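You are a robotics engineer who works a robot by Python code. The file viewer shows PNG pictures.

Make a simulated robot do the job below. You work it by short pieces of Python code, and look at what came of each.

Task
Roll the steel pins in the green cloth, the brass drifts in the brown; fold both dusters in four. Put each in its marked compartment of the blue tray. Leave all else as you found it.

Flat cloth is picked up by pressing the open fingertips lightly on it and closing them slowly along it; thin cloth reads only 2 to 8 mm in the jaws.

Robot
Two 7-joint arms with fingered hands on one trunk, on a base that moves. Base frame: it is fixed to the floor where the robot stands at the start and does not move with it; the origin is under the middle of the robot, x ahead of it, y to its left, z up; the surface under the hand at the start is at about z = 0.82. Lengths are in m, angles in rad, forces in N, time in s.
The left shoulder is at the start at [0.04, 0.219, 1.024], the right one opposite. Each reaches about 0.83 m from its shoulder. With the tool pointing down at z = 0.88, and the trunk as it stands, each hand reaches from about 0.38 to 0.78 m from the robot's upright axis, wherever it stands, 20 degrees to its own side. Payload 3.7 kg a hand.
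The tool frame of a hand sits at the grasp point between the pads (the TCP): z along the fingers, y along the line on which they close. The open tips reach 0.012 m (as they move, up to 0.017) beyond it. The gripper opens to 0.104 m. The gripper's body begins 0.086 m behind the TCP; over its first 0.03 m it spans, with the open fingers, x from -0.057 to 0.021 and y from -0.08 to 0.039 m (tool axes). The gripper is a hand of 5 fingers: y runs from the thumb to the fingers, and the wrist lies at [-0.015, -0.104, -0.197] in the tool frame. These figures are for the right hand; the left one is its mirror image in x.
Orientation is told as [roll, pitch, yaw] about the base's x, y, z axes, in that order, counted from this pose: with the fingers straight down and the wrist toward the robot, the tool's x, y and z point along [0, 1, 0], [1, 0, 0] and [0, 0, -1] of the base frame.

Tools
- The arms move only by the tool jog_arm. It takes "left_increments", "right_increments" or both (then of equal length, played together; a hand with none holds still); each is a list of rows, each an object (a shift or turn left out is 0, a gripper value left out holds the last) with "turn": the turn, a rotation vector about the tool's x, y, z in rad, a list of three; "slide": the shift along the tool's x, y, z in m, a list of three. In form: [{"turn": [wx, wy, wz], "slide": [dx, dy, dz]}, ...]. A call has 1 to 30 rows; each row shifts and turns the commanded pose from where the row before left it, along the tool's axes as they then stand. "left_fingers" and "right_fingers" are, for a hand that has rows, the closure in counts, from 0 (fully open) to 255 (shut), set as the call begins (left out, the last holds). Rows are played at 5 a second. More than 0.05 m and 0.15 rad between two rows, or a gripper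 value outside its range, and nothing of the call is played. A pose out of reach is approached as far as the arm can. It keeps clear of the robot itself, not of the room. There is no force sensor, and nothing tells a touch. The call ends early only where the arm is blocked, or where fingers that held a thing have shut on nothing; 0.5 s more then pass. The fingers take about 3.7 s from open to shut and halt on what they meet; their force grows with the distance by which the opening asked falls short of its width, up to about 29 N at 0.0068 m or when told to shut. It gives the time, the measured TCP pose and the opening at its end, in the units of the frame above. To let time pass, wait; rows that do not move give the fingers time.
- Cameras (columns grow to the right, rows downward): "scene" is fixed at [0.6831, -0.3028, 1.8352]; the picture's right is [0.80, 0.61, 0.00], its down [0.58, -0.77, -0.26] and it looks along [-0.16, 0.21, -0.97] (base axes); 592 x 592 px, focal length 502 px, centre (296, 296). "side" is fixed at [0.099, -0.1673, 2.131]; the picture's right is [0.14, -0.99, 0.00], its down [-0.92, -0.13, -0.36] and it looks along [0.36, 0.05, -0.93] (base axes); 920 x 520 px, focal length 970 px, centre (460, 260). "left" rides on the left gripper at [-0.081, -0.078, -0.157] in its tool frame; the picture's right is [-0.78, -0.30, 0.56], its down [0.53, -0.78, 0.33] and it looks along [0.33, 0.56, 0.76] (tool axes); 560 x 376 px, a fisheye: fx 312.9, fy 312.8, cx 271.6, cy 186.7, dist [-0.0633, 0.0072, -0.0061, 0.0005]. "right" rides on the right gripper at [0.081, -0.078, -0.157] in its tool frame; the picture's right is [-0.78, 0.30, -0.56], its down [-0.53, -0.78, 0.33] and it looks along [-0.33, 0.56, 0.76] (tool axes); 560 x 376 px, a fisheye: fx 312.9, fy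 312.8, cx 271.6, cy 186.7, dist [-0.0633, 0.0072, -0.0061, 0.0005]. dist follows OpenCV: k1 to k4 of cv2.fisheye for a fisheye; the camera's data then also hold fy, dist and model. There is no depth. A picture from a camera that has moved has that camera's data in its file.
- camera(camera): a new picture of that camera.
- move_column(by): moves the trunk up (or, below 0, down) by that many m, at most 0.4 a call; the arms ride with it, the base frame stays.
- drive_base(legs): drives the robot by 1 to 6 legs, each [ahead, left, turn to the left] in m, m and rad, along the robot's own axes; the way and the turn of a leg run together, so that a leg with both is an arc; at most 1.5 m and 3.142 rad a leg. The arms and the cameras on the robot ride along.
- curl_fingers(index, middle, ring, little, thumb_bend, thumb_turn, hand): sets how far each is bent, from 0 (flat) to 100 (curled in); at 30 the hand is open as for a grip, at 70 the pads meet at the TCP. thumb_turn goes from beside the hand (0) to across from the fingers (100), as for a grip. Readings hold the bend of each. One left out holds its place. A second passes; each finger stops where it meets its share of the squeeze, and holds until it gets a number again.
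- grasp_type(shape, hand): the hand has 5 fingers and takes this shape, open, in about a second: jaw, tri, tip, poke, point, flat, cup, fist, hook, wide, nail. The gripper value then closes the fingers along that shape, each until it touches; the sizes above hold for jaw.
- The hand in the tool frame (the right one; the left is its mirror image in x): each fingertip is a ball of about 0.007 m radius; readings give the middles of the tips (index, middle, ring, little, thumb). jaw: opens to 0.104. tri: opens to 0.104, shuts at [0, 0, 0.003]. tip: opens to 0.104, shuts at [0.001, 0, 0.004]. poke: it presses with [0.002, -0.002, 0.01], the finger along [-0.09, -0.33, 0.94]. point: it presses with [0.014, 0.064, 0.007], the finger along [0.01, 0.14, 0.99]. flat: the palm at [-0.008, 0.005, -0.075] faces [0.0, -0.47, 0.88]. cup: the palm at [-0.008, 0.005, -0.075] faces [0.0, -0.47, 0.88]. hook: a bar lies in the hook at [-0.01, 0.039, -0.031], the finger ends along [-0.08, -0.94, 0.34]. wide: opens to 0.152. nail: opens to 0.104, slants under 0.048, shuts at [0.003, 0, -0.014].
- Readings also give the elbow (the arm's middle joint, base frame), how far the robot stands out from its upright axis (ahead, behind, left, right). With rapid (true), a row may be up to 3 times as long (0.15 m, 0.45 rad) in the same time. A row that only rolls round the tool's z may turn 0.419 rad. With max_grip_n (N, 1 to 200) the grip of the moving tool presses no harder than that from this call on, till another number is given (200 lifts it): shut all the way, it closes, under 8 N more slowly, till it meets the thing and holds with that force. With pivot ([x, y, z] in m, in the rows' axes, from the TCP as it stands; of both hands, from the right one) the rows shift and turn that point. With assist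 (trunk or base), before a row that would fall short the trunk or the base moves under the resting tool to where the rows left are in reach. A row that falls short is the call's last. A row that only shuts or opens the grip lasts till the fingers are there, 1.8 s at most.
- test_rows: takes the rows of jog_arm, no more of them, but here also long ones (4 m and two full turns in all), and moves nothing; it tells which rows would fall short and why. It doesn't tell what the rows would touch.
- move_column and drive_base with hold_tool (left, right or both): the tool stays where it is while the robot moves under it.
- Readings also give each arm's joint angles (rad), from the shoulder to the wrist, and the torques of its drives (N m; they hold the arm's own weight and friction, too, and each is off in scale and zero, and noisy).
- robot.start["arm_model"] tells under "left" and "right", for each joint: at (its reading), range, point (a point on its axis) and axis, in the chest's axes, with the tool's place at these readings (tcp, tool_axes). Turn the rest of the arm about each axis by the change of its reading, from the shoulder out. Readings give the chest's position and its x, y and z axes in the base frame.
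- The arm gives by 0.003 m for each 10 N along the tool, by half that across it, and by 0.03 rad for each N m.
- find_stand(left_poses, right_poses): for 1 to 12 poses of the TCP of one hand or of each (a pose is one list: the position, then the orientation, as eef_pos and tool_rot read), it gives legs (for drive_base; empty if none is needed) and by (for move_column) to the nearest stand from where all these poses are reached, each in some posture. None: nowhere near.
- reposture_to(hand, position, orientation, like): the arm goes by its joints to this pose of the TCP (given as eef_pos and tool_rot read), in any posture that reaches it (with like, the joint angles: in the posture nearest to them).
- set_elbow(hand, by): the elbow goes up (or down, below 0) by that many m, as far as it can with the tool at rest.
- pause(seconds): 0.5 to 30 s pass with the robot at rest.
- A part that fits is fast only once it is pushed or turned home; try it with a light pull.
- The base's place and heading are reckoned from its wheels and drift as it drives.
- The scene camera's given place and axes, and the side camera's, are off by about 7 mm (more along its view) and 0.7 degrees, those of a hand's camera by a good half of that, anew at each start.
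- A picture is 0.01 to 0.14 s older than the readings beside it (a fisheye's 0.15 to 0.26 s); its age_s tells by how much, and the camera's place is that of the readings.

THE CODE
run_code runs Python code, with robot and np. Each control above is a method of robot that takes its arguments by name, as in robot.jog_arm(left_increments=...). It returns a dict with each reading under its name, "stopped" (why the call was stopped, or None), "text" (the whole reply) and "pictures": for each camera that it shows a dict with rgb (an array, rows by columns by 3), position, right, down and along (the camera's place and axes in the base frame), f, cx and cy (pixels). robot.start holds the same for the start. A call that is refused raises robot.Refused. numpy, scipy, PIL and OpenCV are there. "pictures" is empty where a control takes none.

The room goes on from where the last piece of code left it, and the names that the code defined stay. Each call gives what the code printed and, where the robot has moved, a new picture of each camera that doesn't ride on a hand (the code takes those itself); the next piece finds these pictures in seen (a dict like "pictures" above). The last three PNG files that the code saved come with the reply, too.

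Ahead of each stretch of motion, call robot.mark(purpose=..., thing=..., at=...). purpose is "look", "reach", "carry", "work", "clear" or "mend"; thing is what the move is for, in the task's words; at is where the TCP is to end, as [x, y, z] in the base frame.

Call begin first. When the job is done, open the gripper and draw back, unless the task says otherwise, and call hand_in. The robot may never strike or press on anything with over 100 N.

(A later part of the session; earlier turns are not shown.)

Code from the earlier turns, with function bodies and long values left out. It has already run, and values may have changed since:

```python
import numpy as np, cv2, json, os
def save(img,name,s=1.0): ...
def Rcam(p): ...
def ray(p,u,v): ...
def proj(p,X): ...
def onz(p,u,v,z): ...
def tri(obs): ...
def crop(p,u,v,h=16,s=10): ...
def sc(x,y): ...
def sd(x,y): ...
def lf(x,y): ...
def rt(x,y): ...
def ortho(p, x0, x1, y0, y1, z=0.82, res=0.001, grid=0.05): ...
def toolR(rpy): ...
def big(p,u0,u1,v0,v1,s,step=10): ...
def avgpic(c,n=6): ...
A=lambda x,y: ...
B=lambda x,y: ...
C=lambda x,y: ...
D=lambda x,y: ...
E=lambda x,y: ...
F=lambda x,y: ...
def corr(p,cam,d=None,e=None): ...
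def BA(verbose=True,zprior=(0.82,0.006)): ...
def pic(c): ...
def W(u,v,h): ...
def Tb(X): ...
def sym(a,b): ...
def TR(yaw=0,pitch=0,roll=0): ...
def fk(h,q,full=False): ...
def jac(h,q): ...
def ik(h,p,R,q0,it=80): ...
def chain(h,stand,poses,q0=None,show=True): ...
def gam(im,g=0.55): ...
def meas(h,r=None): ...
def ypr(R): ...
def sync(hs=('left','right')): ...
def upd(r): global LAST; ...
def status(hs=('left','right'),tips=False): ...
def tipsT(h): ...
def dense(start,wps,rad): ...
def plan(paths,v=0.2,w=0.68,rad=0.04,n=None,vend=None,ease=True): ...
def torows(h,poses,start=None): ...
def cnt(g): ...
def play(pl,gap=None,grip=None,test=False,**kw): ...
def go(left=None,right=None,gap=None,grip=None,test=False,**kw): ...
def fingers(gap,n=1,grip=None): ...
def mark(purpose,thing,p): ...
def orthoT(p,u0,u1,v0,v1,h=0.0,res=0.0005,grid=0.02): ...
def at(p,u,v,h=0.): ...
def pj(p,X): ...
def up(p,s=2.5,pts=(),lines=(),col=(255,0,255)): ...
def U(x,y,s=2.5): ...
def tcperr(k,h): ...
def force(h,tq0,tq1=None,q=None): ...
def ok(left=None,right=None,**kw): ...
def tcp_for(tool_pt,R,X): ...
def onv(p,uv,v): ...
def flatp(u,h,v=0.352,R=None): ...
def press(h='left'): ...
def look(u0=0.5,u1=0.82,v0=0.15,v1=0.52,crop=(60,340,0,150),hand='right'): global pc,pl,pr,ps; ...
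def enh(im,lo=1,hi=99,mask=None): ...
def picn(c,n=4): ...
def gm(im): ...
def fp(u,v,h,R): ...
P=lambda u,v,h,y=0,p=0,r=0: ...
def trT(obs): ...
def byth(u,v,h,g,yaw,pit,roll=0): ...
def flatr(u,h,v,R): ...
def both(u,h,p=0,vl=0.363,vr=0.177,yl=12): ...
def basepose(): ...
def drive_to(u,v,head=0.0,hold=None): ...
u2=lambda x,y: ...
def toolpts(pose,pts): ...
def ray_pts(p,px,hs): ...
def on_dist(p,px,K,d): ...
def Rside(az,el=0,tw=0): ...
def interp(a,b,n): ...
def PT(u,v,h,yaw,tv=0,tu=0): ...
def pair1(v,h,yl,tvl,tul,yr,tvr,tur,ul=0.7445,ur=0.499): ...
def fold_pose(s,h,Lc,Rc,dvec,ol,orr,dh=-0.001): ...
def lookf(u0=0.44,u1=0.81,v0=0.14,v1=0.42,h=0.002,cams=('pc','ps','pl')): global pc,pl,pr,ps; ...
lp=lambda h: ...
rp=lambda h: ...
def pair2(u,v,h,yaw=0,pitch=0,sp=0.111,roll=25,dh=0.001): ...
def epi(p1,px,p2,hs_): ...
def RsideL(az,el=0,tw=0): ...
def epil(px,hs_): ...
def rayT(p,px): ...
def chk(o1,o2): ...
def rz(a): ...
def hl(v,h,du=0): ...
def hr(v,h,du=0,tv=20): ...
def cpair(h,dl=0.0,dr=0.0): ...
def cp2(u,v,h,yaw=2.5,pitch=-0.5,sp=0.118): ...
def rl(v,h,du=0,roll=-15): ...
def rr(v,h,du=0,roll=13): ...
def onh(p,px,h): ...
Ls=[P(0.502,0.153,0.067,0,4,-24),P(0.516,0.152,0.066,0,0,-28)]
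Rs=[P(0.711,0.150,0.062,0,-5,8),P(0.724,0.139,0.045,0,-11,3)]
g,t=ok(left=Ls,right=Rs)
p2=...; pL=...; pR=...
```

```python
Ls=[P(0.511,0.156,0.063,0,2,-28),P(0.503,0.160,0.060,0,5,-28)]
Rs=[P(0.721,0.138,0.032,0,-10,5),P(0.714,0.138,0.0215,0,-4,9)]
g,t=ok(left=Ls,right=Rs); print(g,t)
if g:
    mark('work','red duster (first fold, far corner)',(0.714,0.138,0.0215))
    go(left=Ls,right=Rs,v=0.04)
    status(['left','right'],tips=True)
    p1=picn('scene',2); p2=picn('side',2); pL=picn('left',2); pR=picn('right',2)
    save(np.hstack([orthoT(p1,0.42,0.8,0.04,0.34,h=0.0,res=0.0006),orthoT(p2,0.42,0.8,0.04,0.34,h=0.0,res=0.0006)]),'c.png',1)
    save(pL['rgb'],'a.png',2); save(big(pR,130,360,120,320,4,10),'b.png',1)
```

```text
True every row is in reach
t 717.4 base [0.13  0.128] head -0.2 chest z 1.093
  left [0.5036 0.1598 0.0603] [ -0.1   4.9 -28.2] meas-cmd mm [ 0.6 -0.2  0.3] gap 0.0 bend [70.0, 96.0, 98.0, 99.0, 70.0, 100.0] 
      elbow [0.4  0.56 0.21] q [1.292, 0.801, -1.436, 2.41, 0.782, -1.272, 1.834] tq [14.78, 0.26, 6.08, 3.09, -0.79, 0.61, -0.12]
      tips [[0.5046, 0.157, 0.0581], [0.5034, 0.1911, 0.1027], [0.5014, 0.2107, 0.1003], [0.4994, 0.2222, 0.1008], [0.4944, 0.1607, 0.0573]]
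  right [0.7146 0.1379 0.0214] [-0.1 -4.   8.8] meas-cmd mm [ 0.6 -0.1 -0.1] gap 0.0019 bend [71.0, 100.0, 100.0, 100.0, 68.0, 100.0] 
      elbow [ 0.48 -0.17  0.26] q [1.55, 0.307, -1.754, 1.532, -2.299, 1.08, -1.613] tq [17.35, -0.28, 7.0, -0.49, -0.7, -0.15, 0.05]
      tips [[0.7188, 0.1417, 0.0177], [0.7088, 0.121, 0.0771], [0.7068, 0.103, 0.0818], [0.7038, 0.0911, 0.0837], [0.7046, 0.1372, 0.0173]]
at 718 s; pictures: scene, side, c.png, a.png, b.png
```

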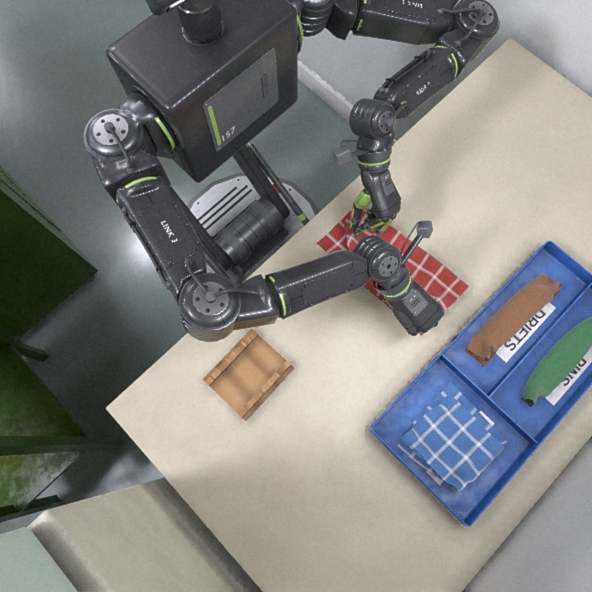

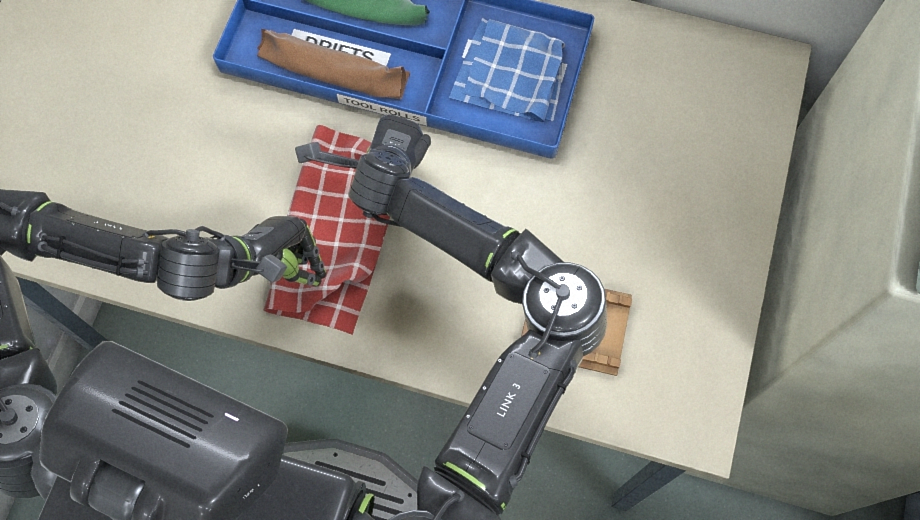

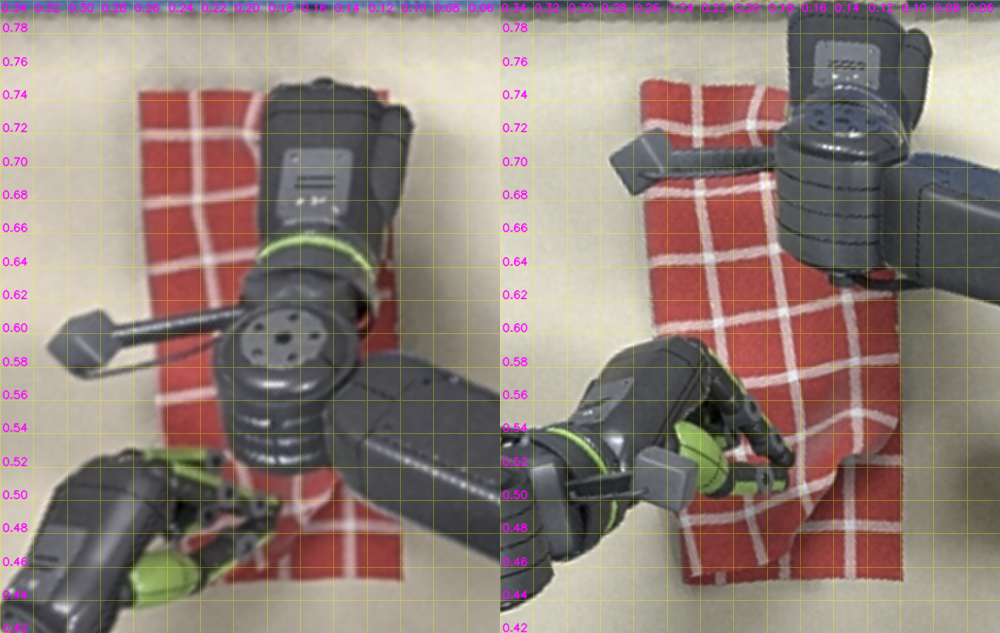

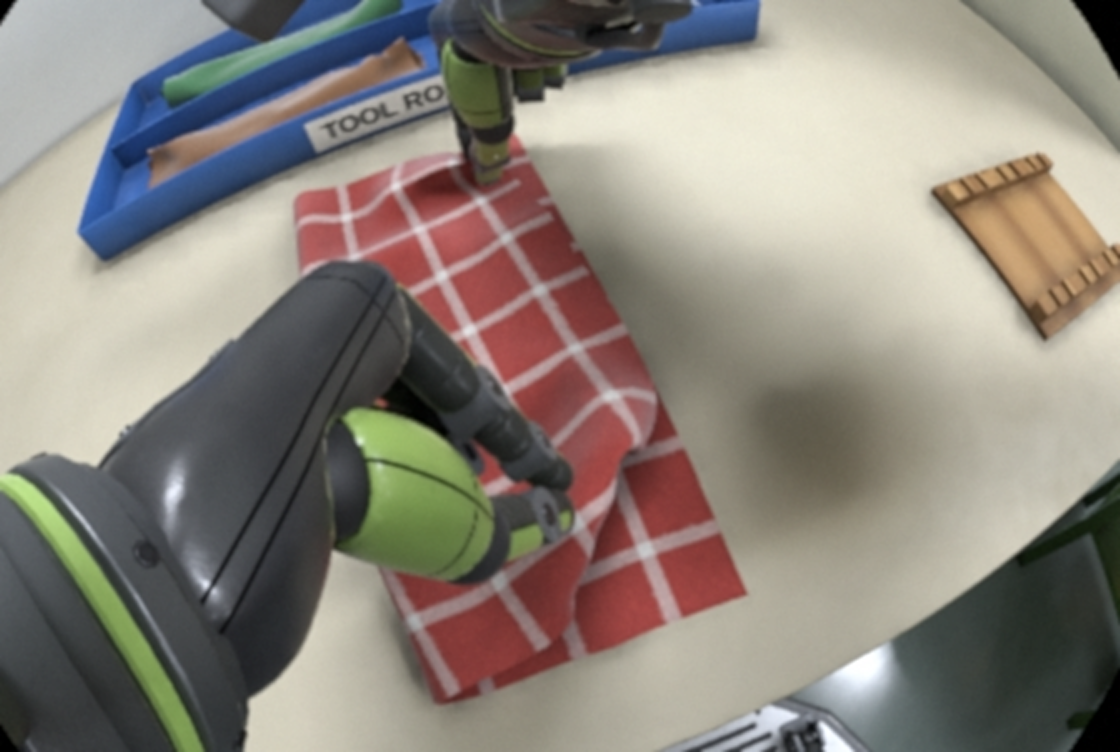

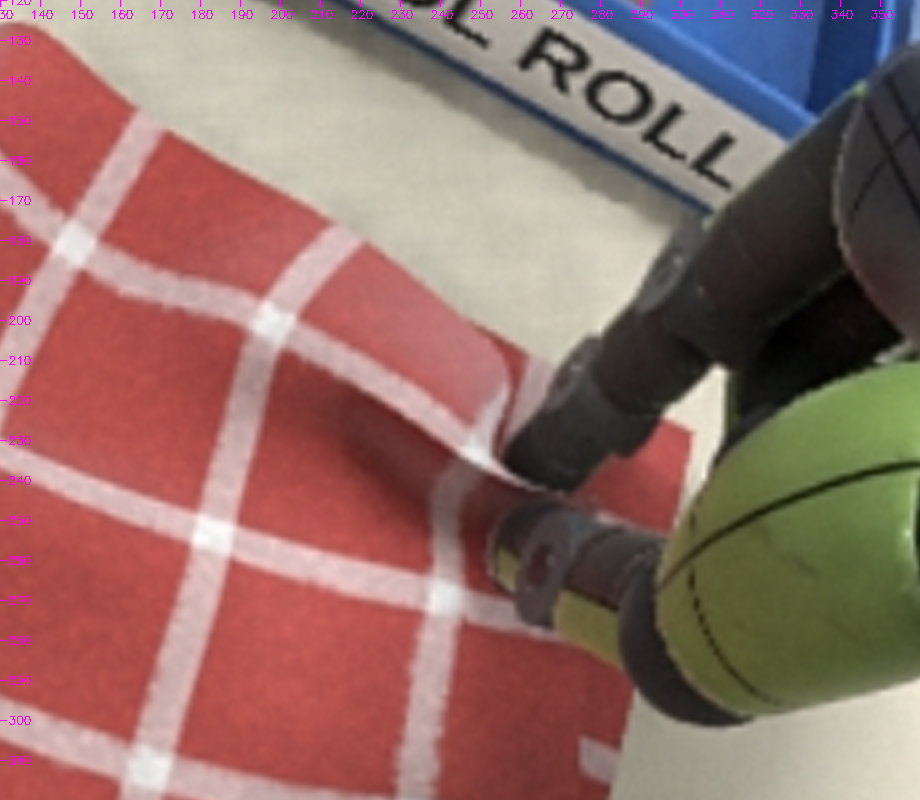

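```python
p1=picn('scene',4); p2=picn('side',4); pL=picn('left',4); pR=picn('right',4)
save(np.hstack([orthoT(p2,0.43,0.66,0.07,0.27,h=0.006,res=0.0003),orthoT(pL,0.43,0.66,0.07,0.27,h=0.006,res=0.0003)]),'a.png',1)
save(big(pL,190,390,160,365,5,10),'b.png',1)
save(big(pL,190,310,55,150,8,10),'c.png',1)
```

```text
at 718 s; pictures: a.png, b.png, c.png
```

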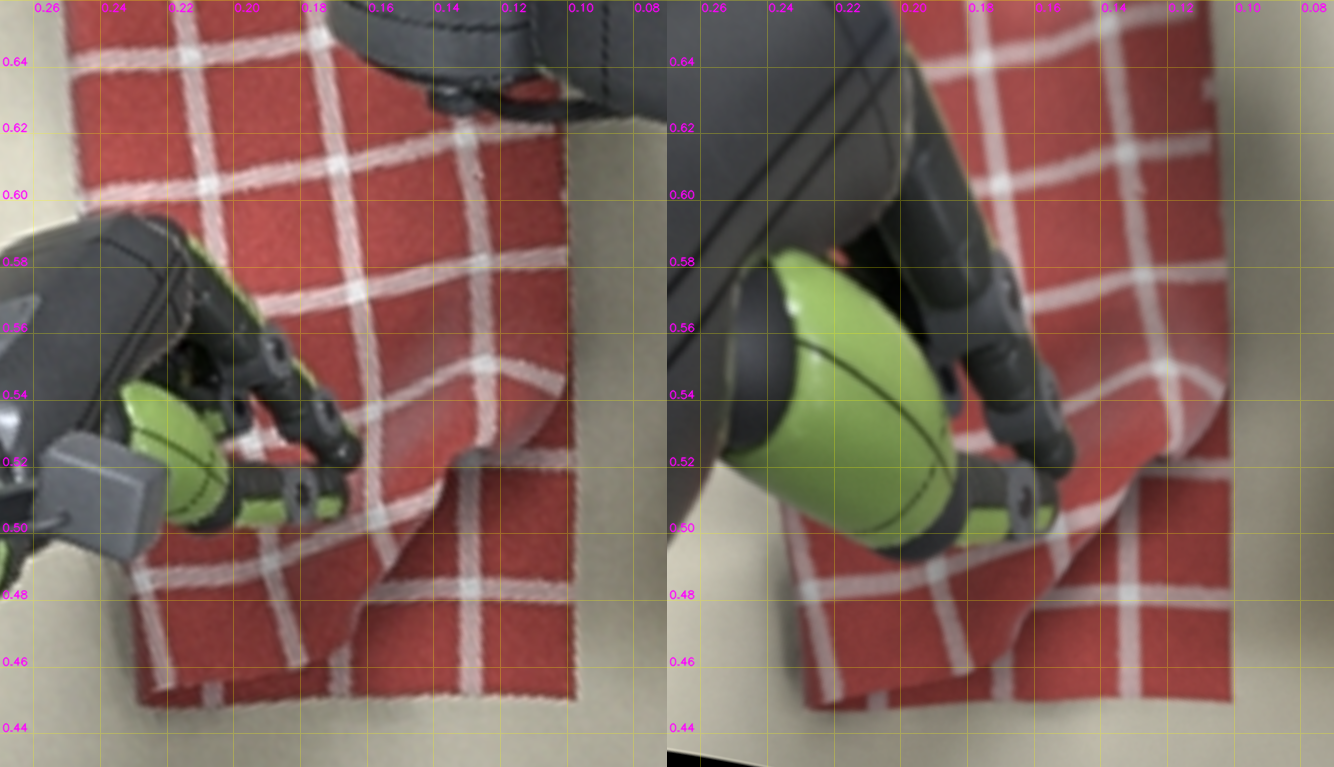

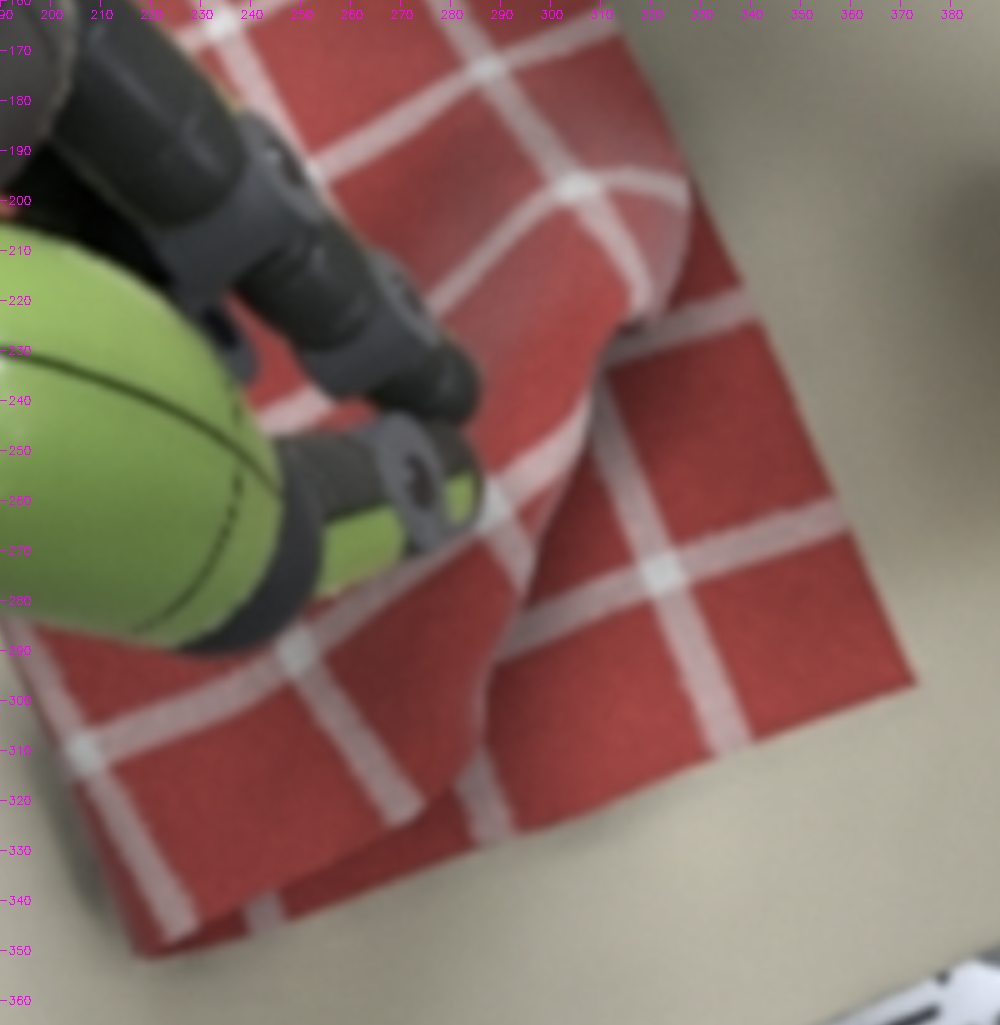

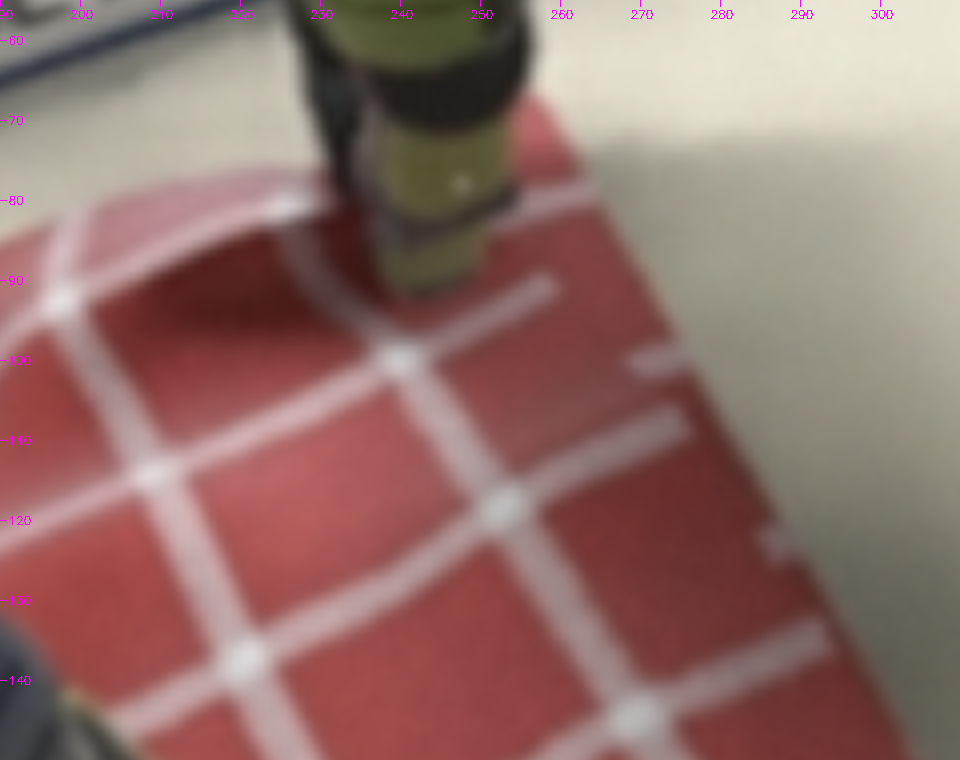

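```python
mark('mend','red duster (tucked near corner)',(0.535,0.122,0.045))
L1=[P(0.518,0.142,0.055,0,3,-26),P(0.535,0.122,0.045,0,0.5,-25)]
R1=[P(0.716,0.138,0.0205,0,-3,10),P(0.717,0.138,0.021,0,-2,11)]
print(ok(left=L1,right=R1))
go(left=L1,right=R1,gap={'left':0.04,'right':0.028},v=0.04,n=4)
status(['left','right'],tips=True)
R2=[P(0.717,0.135,0.045,0,-2,14),P(0.715,0.09,0.085,0,-2,20),P(0.705,0.04,0.10,0,-1,25)]
mark('clear','red duster (far corner)',(0.705,0.04,0.10))
go(right=R2,gap={'right':0.042},v=0.10)
status(['left','right'],tips=True)
p1=picn('scene',2); p2=picn('side',2); pL=picn('left',2); pR=picn('right',2)
save(np.hstack([orthoT(p1,0.42,0.8,0.04,0.34,h=0.004,res=0.0006),orthoT(p2,0.42,0.8,0.04,0.34,h=0.004,res=0.0006)]),'c.png',1)
save(pL['rgb'],'a.png',2); save(pR['rgb'],'b.png',2)
```

```text
(True, 'every row is in reach')
t 720.3 base [0.13  0.128] head -0.2 chest z 1.093
  left [0.5351 0.1214 0.0448] [ -0.1   0.7 -24.9] meas-cmd mm [ 0.1 -0.6 -0.2] gap 0.0413 bend [54.0, 93.0, 95.0, 96.0, 54.0, 100.0] 
      elbow [0.43 0.51 0.2 ] q [1.281, 0.614, -1.482, 2.274, 0.653, -1.339, 1.836] tq [17.45, 0.21, 6.6, 4.03, -0.98, 0.44, -0.14]
      tips [[0.5622, 0.119, 0.0417], [0.5314, 0.1482, 0.0839], [0.5293, 0.1667, 0.0839], [0.5274, 0.1804, 0.0857], [0.5068, 0.1207, 0.0419]]
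  right [0.717  0.1378 0.0211] [ 0.1 -2.1 10.7] meas-cmd mm [-0.  -0.2  0.1] gap 0.0286 bend [58.0, 93.0, 95.0, 96.0, 60.0, 100.0] 
      elbow [ 0.48 -0.17  0.26] q [1.543, 0.316, -1.738, 1.503, -2.246, 1.045, -1.653] tq [17.81, 0.78, 6.98, -0.46, -0.69, -0.29, 0.02]
      tips [[0.7399, 0.1381, 0.0179], [0.7109, 0.1205, 0.0654], [0.7073, 0.1032, 0.0703], [0.7057, 0.0907, 0.0752], [0.6947, 0.1381, 0.0169]]
t 722.9 base [0.13  0.128] head -0.2 chest z 1.093
  left [0.5355 0.121  0.0452] [ -0.1   0.6 -24.9] meas-cmd mm [ 0.5 -1.   0.2] gap 0.0413 bend [54.0, 93.0, 95.0, 96.0, 54.0, 100.0] 
      elbow [0.43 0.51 0.2 ] q [1.281, 0.616, -1.482, 2.272, 0.654, -1.337, 1.836] tq [15.82, -1.26, 6.93, 4.31, -0.94, 0.47, -0.09]
      tips [[0.5627, 0.1186, 0.0422], [0.5318, 0.1477, 0.0843], [0.5297, 0.1663, 0.0843], [0.5278, 0.18, 0.0861], [0.5073, 0.1203, 0.0422]]
  right [0.7051 0.0396 0.0992] [-0.1 -0.7 24.9] meas-cmd mm [ 0.1 -0.4 -0.8] gap 0.0406 bend [54.0, 93.0, 95.0, 96.0, 55.0, 100.0] 
      elbow [ 0.42 -0.29  0.28] q [1.595, 0.731, -1.607, 1.728, -2.002, 0.89, -1.833] tq [15.49, -0.27, 7.53, -0.64, -0.5, -0.72, 0.03]
      tips [[0.7332, 0.041, 0.0955], [0.7001, 0.012, 0.138], [0.6966, -0.006, 0.1387], [0.6952, -0.0193, 0.1404], [0.6761, 0.041, 0.096]]
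at 723 s; pictures: scene, side, c.png, a.png, b.png
```

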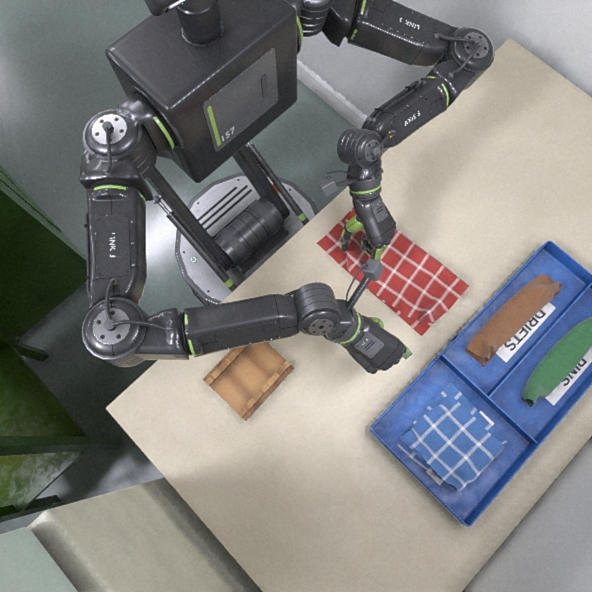

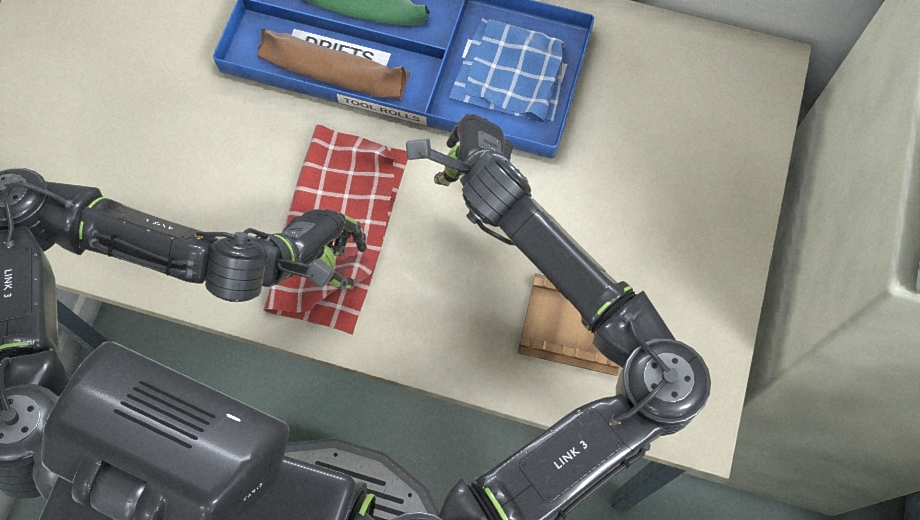

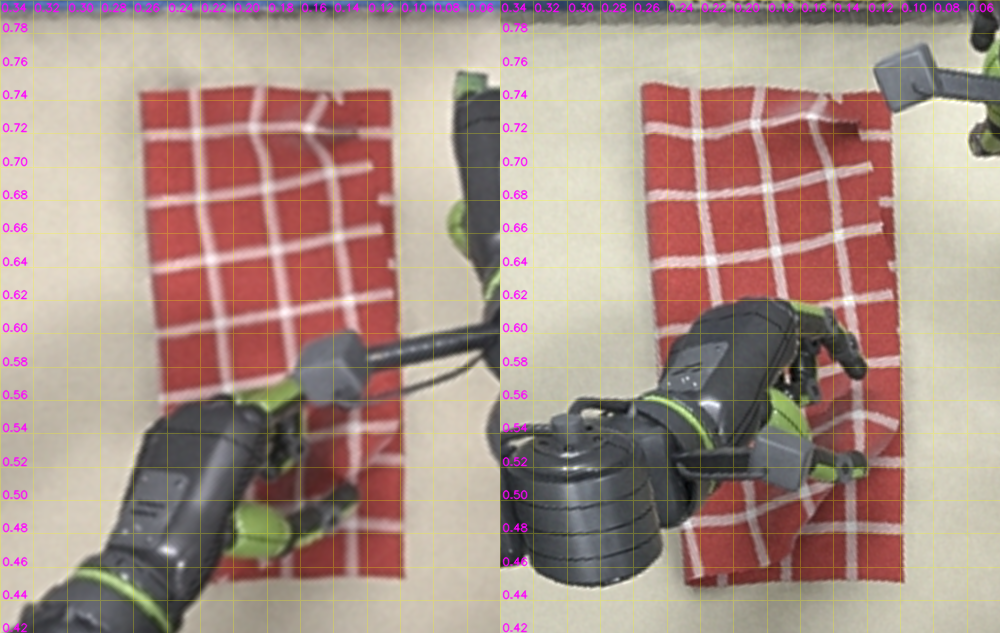

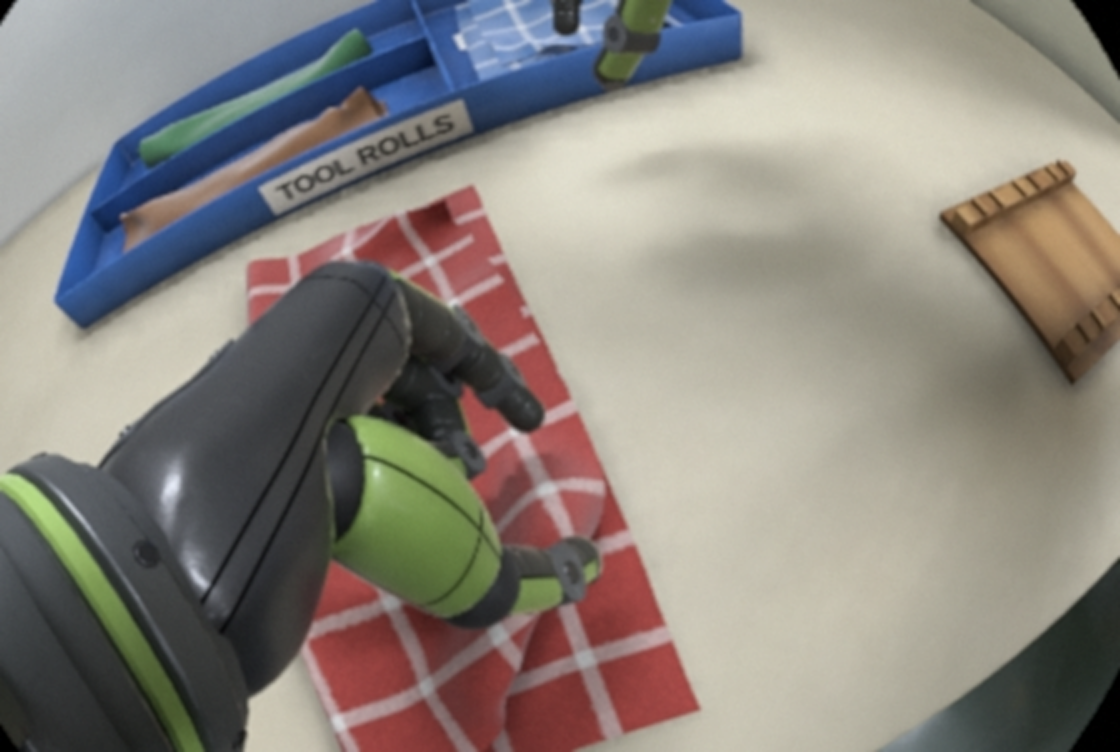

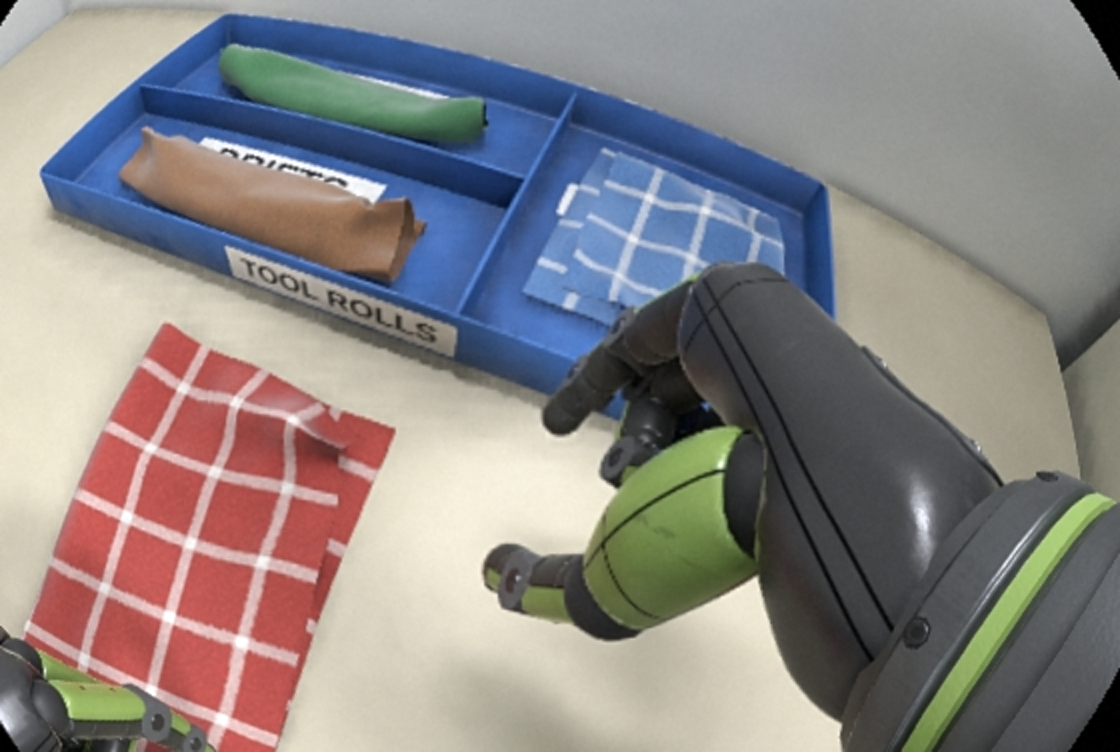

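```python
mark('mend','red duster (tucked near corner)',(0.534,0.118,0.0118))
go(left=[P(0.534,0.118,0.025,0,0.8,-25),P(0.534,0.118,0.0118,0,0.8,-25)],v=0.05)
status(['left'],tips=True)
fingers({'left':0.002},n=9,grip=6)
status(['left'],tips=True)
fingers({'left':0.0},n=2,grip=10)
status(['left'],tips=True)
t=tipsT('left'); print('tipdist',np.linalg.norm(np.array(t[0])-np.array(t[4])))
pL=picn('left',2); p2=picn('side',2); pR=picn('right',2)
save(big(pL,150,420,130,376,4,10),'a.png',1)
save(big(p2,255,400,215,345,6,10),'b.png',1)
```

```text
t 724.0 base [0.13  0.128] head -0.2 chest z 1.093
  left [0.5353 0.1171 0.0137] [ -0.    0.3 -25. ] meas-cmd mm [ 1.3 -0.9  1.9] gap 0.0413 bend [55.0, 93.0, 95.0, 96.0, 54.0, 100.0] 
      elbow [0.43 0.51 0.18] q [1.222, 0.606, -1.539, 2.239, 0.548, -1.292, 1.855] tq [13.97, -0.29, 5.06, 4.18, -0.53, 0.21, -0.17]
      tips [[0.5625, 0.1147, 0.0108], [0.5313, 0.1439, 0.0528], [0.5292, 0.1624, 0.0527], [0.5273, 0.1762, 0.0545], [0.5071, 0.1164, 0.0106]]
t 727.7 base [0.13  0.128] head -0.2 chest z 1.093
  left [0.5352 0.1166 0.0134] [ -0.    0.5 -25.1] meas-cmd mm [ 1.2 -1.4  1.6] gap 0.0026 bend [70.0, 96.0, 98.0, 99.0, 68.0, 100.0] 
      elbow [0.43 0.51 0.18] q [1.22, 0.604, -1.539, 2.239, 0.548, -1.293, 1.855] tq [13.37, -0.31, 4.78, 3.77, -0.58, 0.1, -0.2]
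      tips [[0.5412, 0.113, 0.0101], [0.5333, 0.1461, 0.0571], [0.5297, 0.1646, 0.0575], [0.5287, 0.1778, 0.0585], [0.524, 0.1145, 0.0111]]
t 728.8 base [0.13  0.128] head -0.2 chest z 1.093
  left [0.5351 0.1173 0.0129] [  0.    0.5 -25. ] meas-cmd mm [ 1.1 -0.7  1.1] gap 0.0019 bend [70.0, 100.0, 100.0, 100.0, 69.0, 100.0] 
      elbow [0.43 0.51 0.18] q [1.22, 0.604, -1.539, 2.239, 0.55, -1.293, 1.855] tq [15.38, 0.1, 5.01, 4.21, -0.68, 0.32, -0.17]
      tips [[0.5415, 0.1132, 0.0109], [0.5326, 0.1494, 0.0619], [0.5303, 0.1673, 0.06], [0.5297, 0.1794, 0.0603], [0.5254, 0.1153, 0.0113]]
tipdist 0.016237610661670614
at 729 s; pictures: scene, side, a.png, b.png
```

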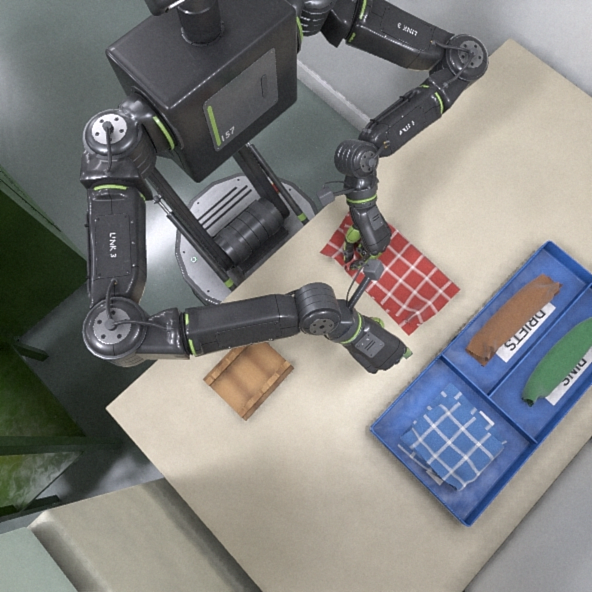

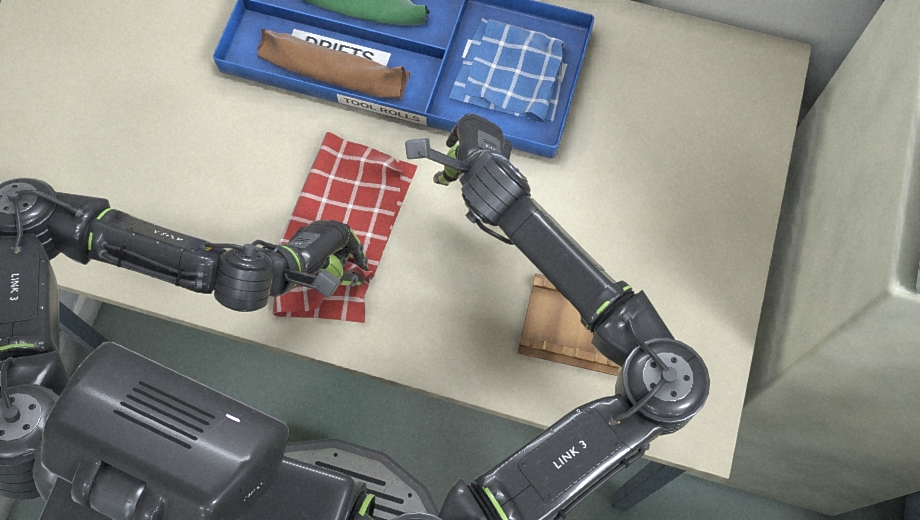

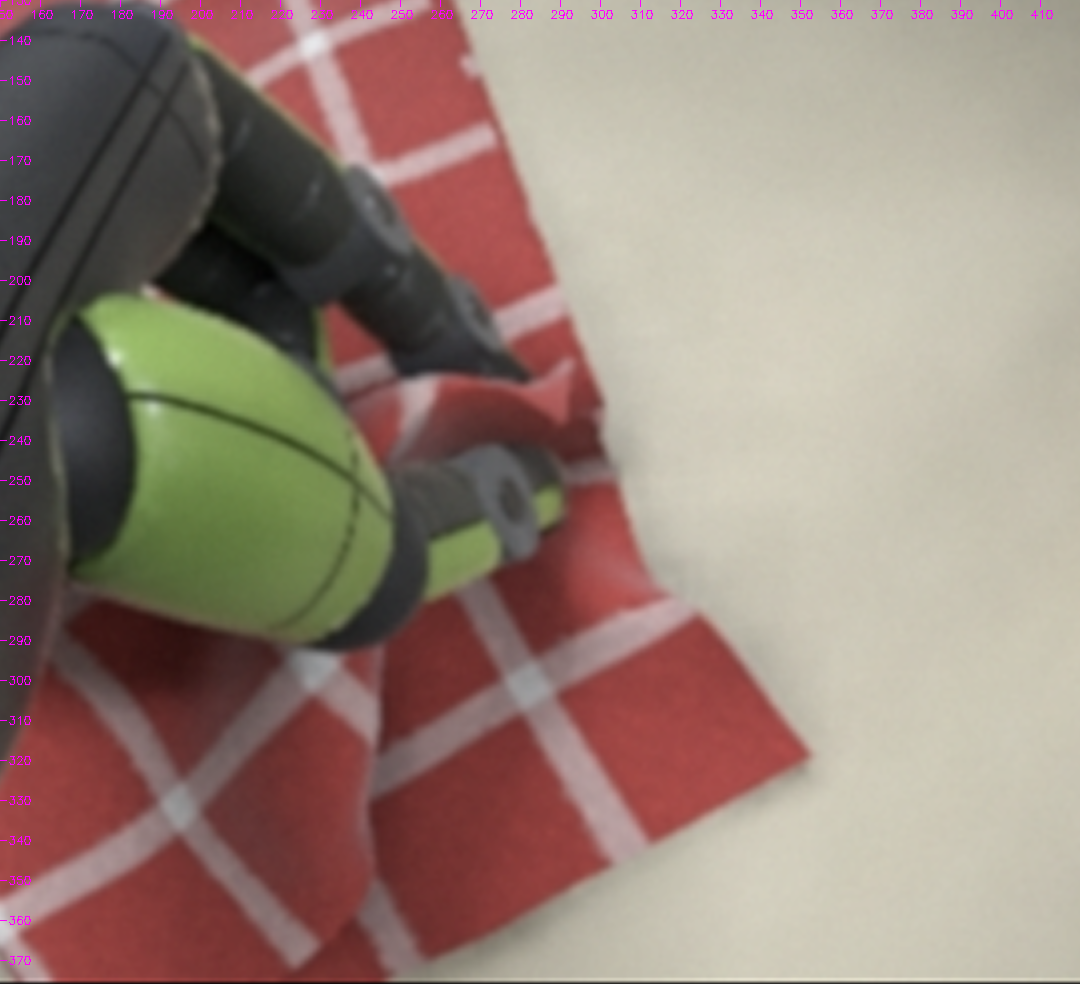

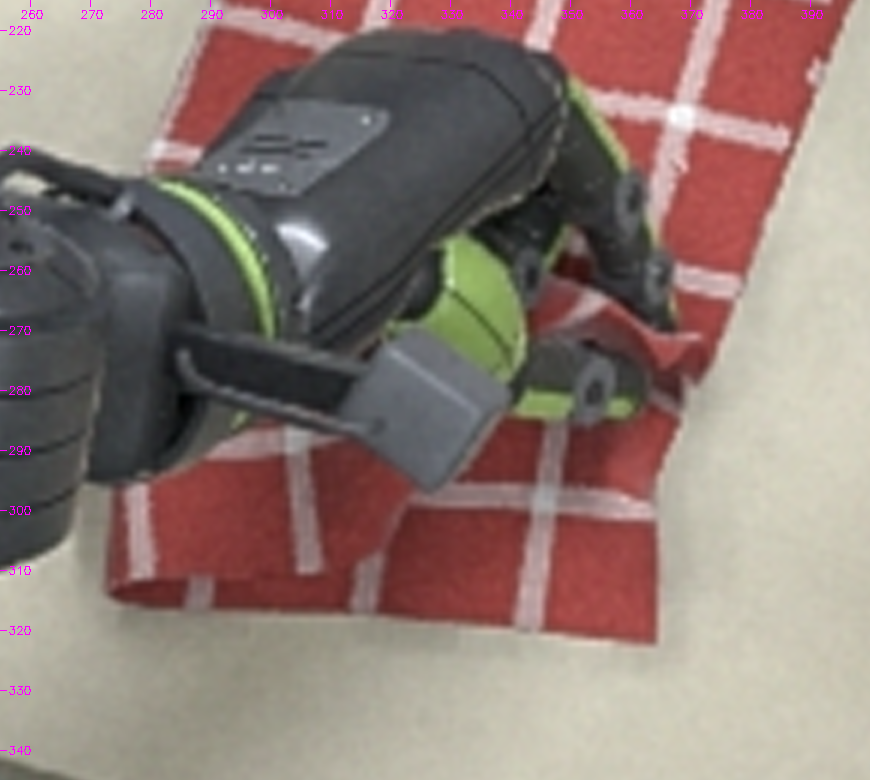

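```python
go(left=[P(0.534,0.120,0.025,0,0.8,-25),P(0.533,0.126,0.04,0,0.8,-25)],v=0.04)
status(['left'],tips=True)
t=tipsT('left'); print('tipdist',np.linalg.norm(np.array(t[0])-np.array(t[4])))
pL=picn('left',2); p2=picn('side',2); pR=picn('right',2); p1=picn('scene',2)
save(big(pL,150,420,130,376,4,10),'a.png',1)
save(big(p2,255,400,215,345,6,10),'b.png',1)
save(big(p1,305,425,195,315,7,10),'c.png',1)
```

```text
t 730.8 base [0.13  0.128] head -0.2 chest z 1.093
  left [0.5328 0.1261 0.0396] [ -0.    0.6 -24.9] meas-cmd mm [-0.2  0.1 -0.4] gap 0.0019 bend [70.0, 100.0, 100.0, 100.0, 69.0, 100.0] 
      elbow [0.43 0.52 0.19] q [1.267, 0.635, -1.489, 2.285, 0.635, -1.326, 1.834] tq [17.04, -0.36, 6.85, 4.28, -0.82, 0.66, -0.15]
      tips [[0.5392, 0.1219, 0.0376], [0.5309, 0.1577, 0.0884], [0.5289, 0.1758, 0.0881], [0.5281, 0.1892, 0.0875], [0.5231, 0.1241, 0.038]]
tipdist 0.0162376106616706
at 731 s; pictures: scene, side, a.png, b.png, c.png
```

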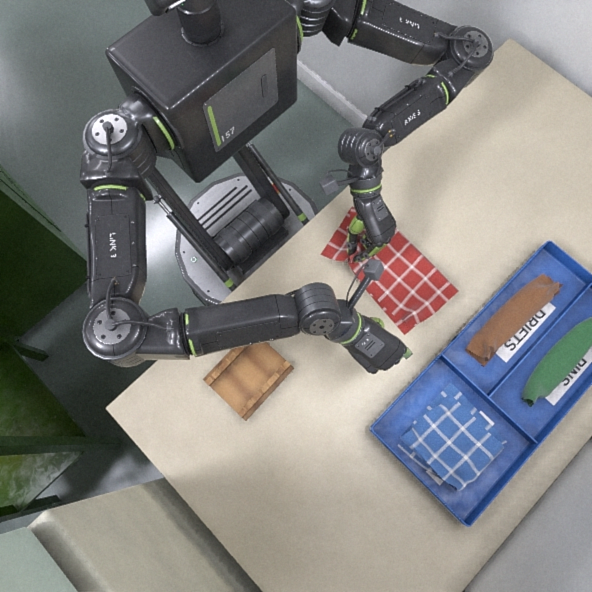

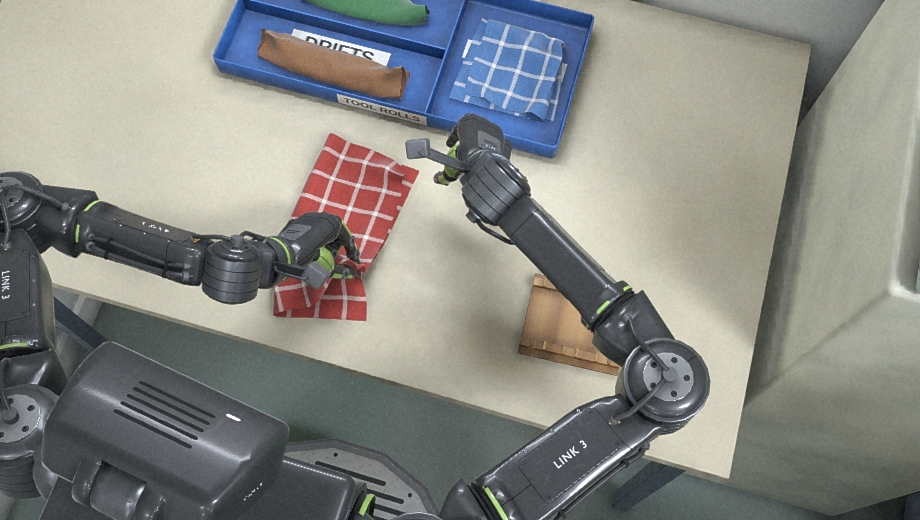

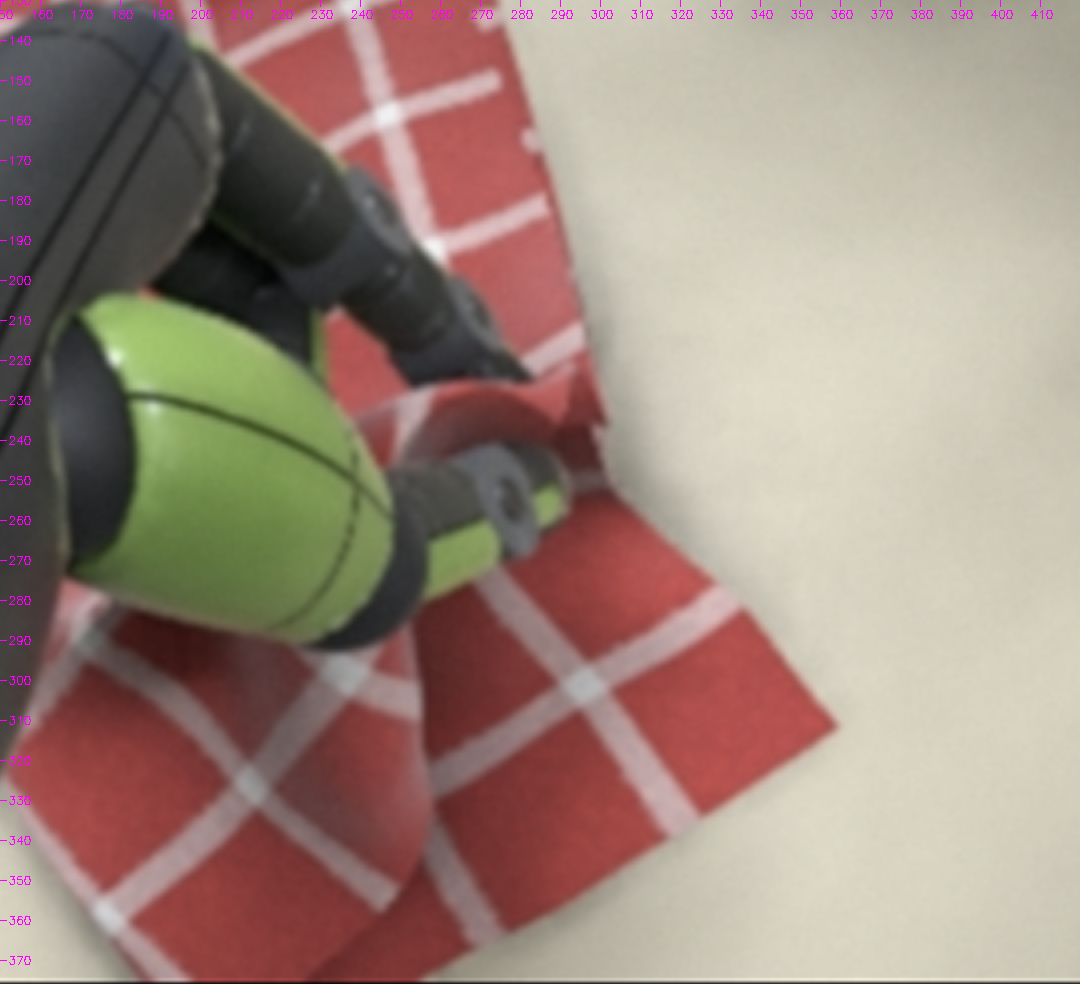

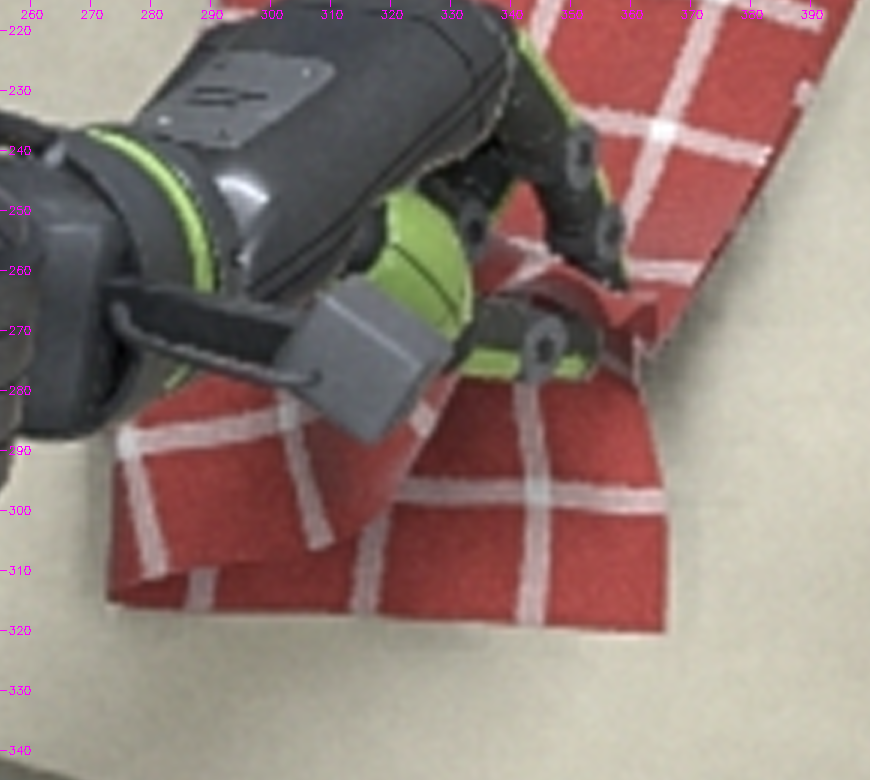

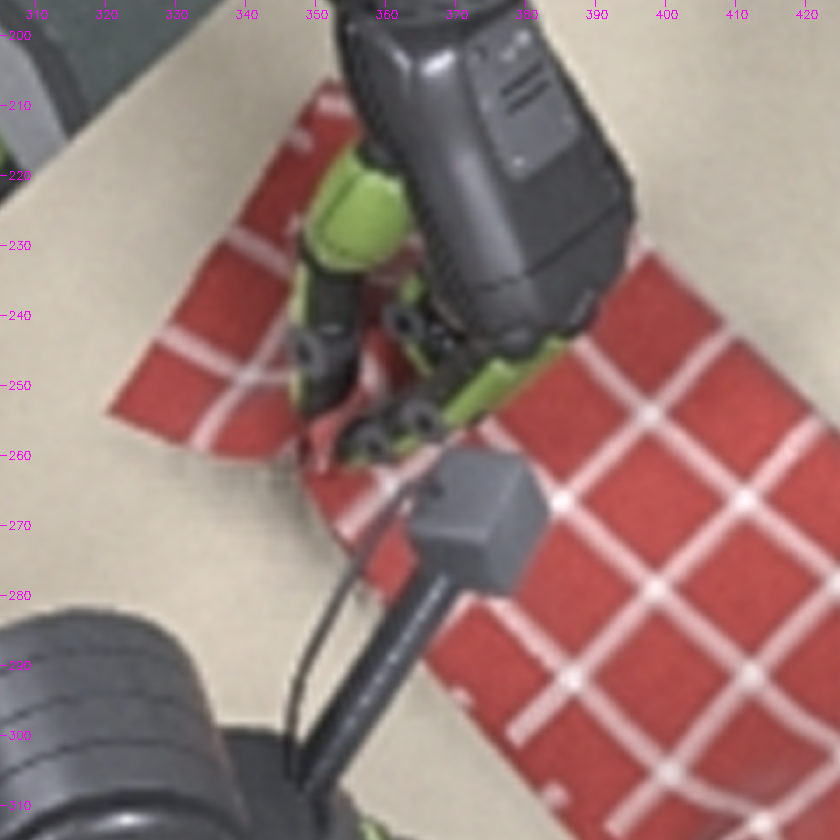

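```python
mark('mend','red duster (tucked near corner)',(0.534,0.119,0.021))
go(left=[P(0.534,0.119,0.021,0,0.8,-25)],v=0.04)
fingers({'left':0.014},n=3)
status(['left'],tips=True)
pL=picn('left',3); p2=picn('side',3); pR=picn('right',3); p1=picn('scene',3)
save(big(pL,190,370,170,330,6,10),'a.png',1)
save(big(p2,255,400,215,345,6,10),'b.png',1)
save(big(p1,305,405,205,295,9,10),'c.png',1)
```

```text
t 733.4 base [0.13  0.128] head -0.2 chest z 1.093
  left [0.5342 0.119  0.0204] [ -0.    0.6 -24.9] meas-cmd mm [ 0.2 -0.  -0.6] gap 0.017 bend [64.0, 93.0, 95.0, 96.0, 64.0, 100.0] 
      elbow [0.43 0.51 0.19] q [1.241, 0.611, -1.532, 2.251, 0.576, -1.302, 1.855] tq [16.67, -0.63, 6.15, 4.58, -0.91, 0.49, -0.09]
      tips [[0.5483, 0.117, 0.0172], [0.5313, 0.1463, 0.0597], [0.5269, 0.1656, 0.0601], [0.5271, 0.1781, 0.061], [0.5193, 0.1178, 0.0185]]
at 733 s; pictures: scene, side, a.png, b.png, c.png
```

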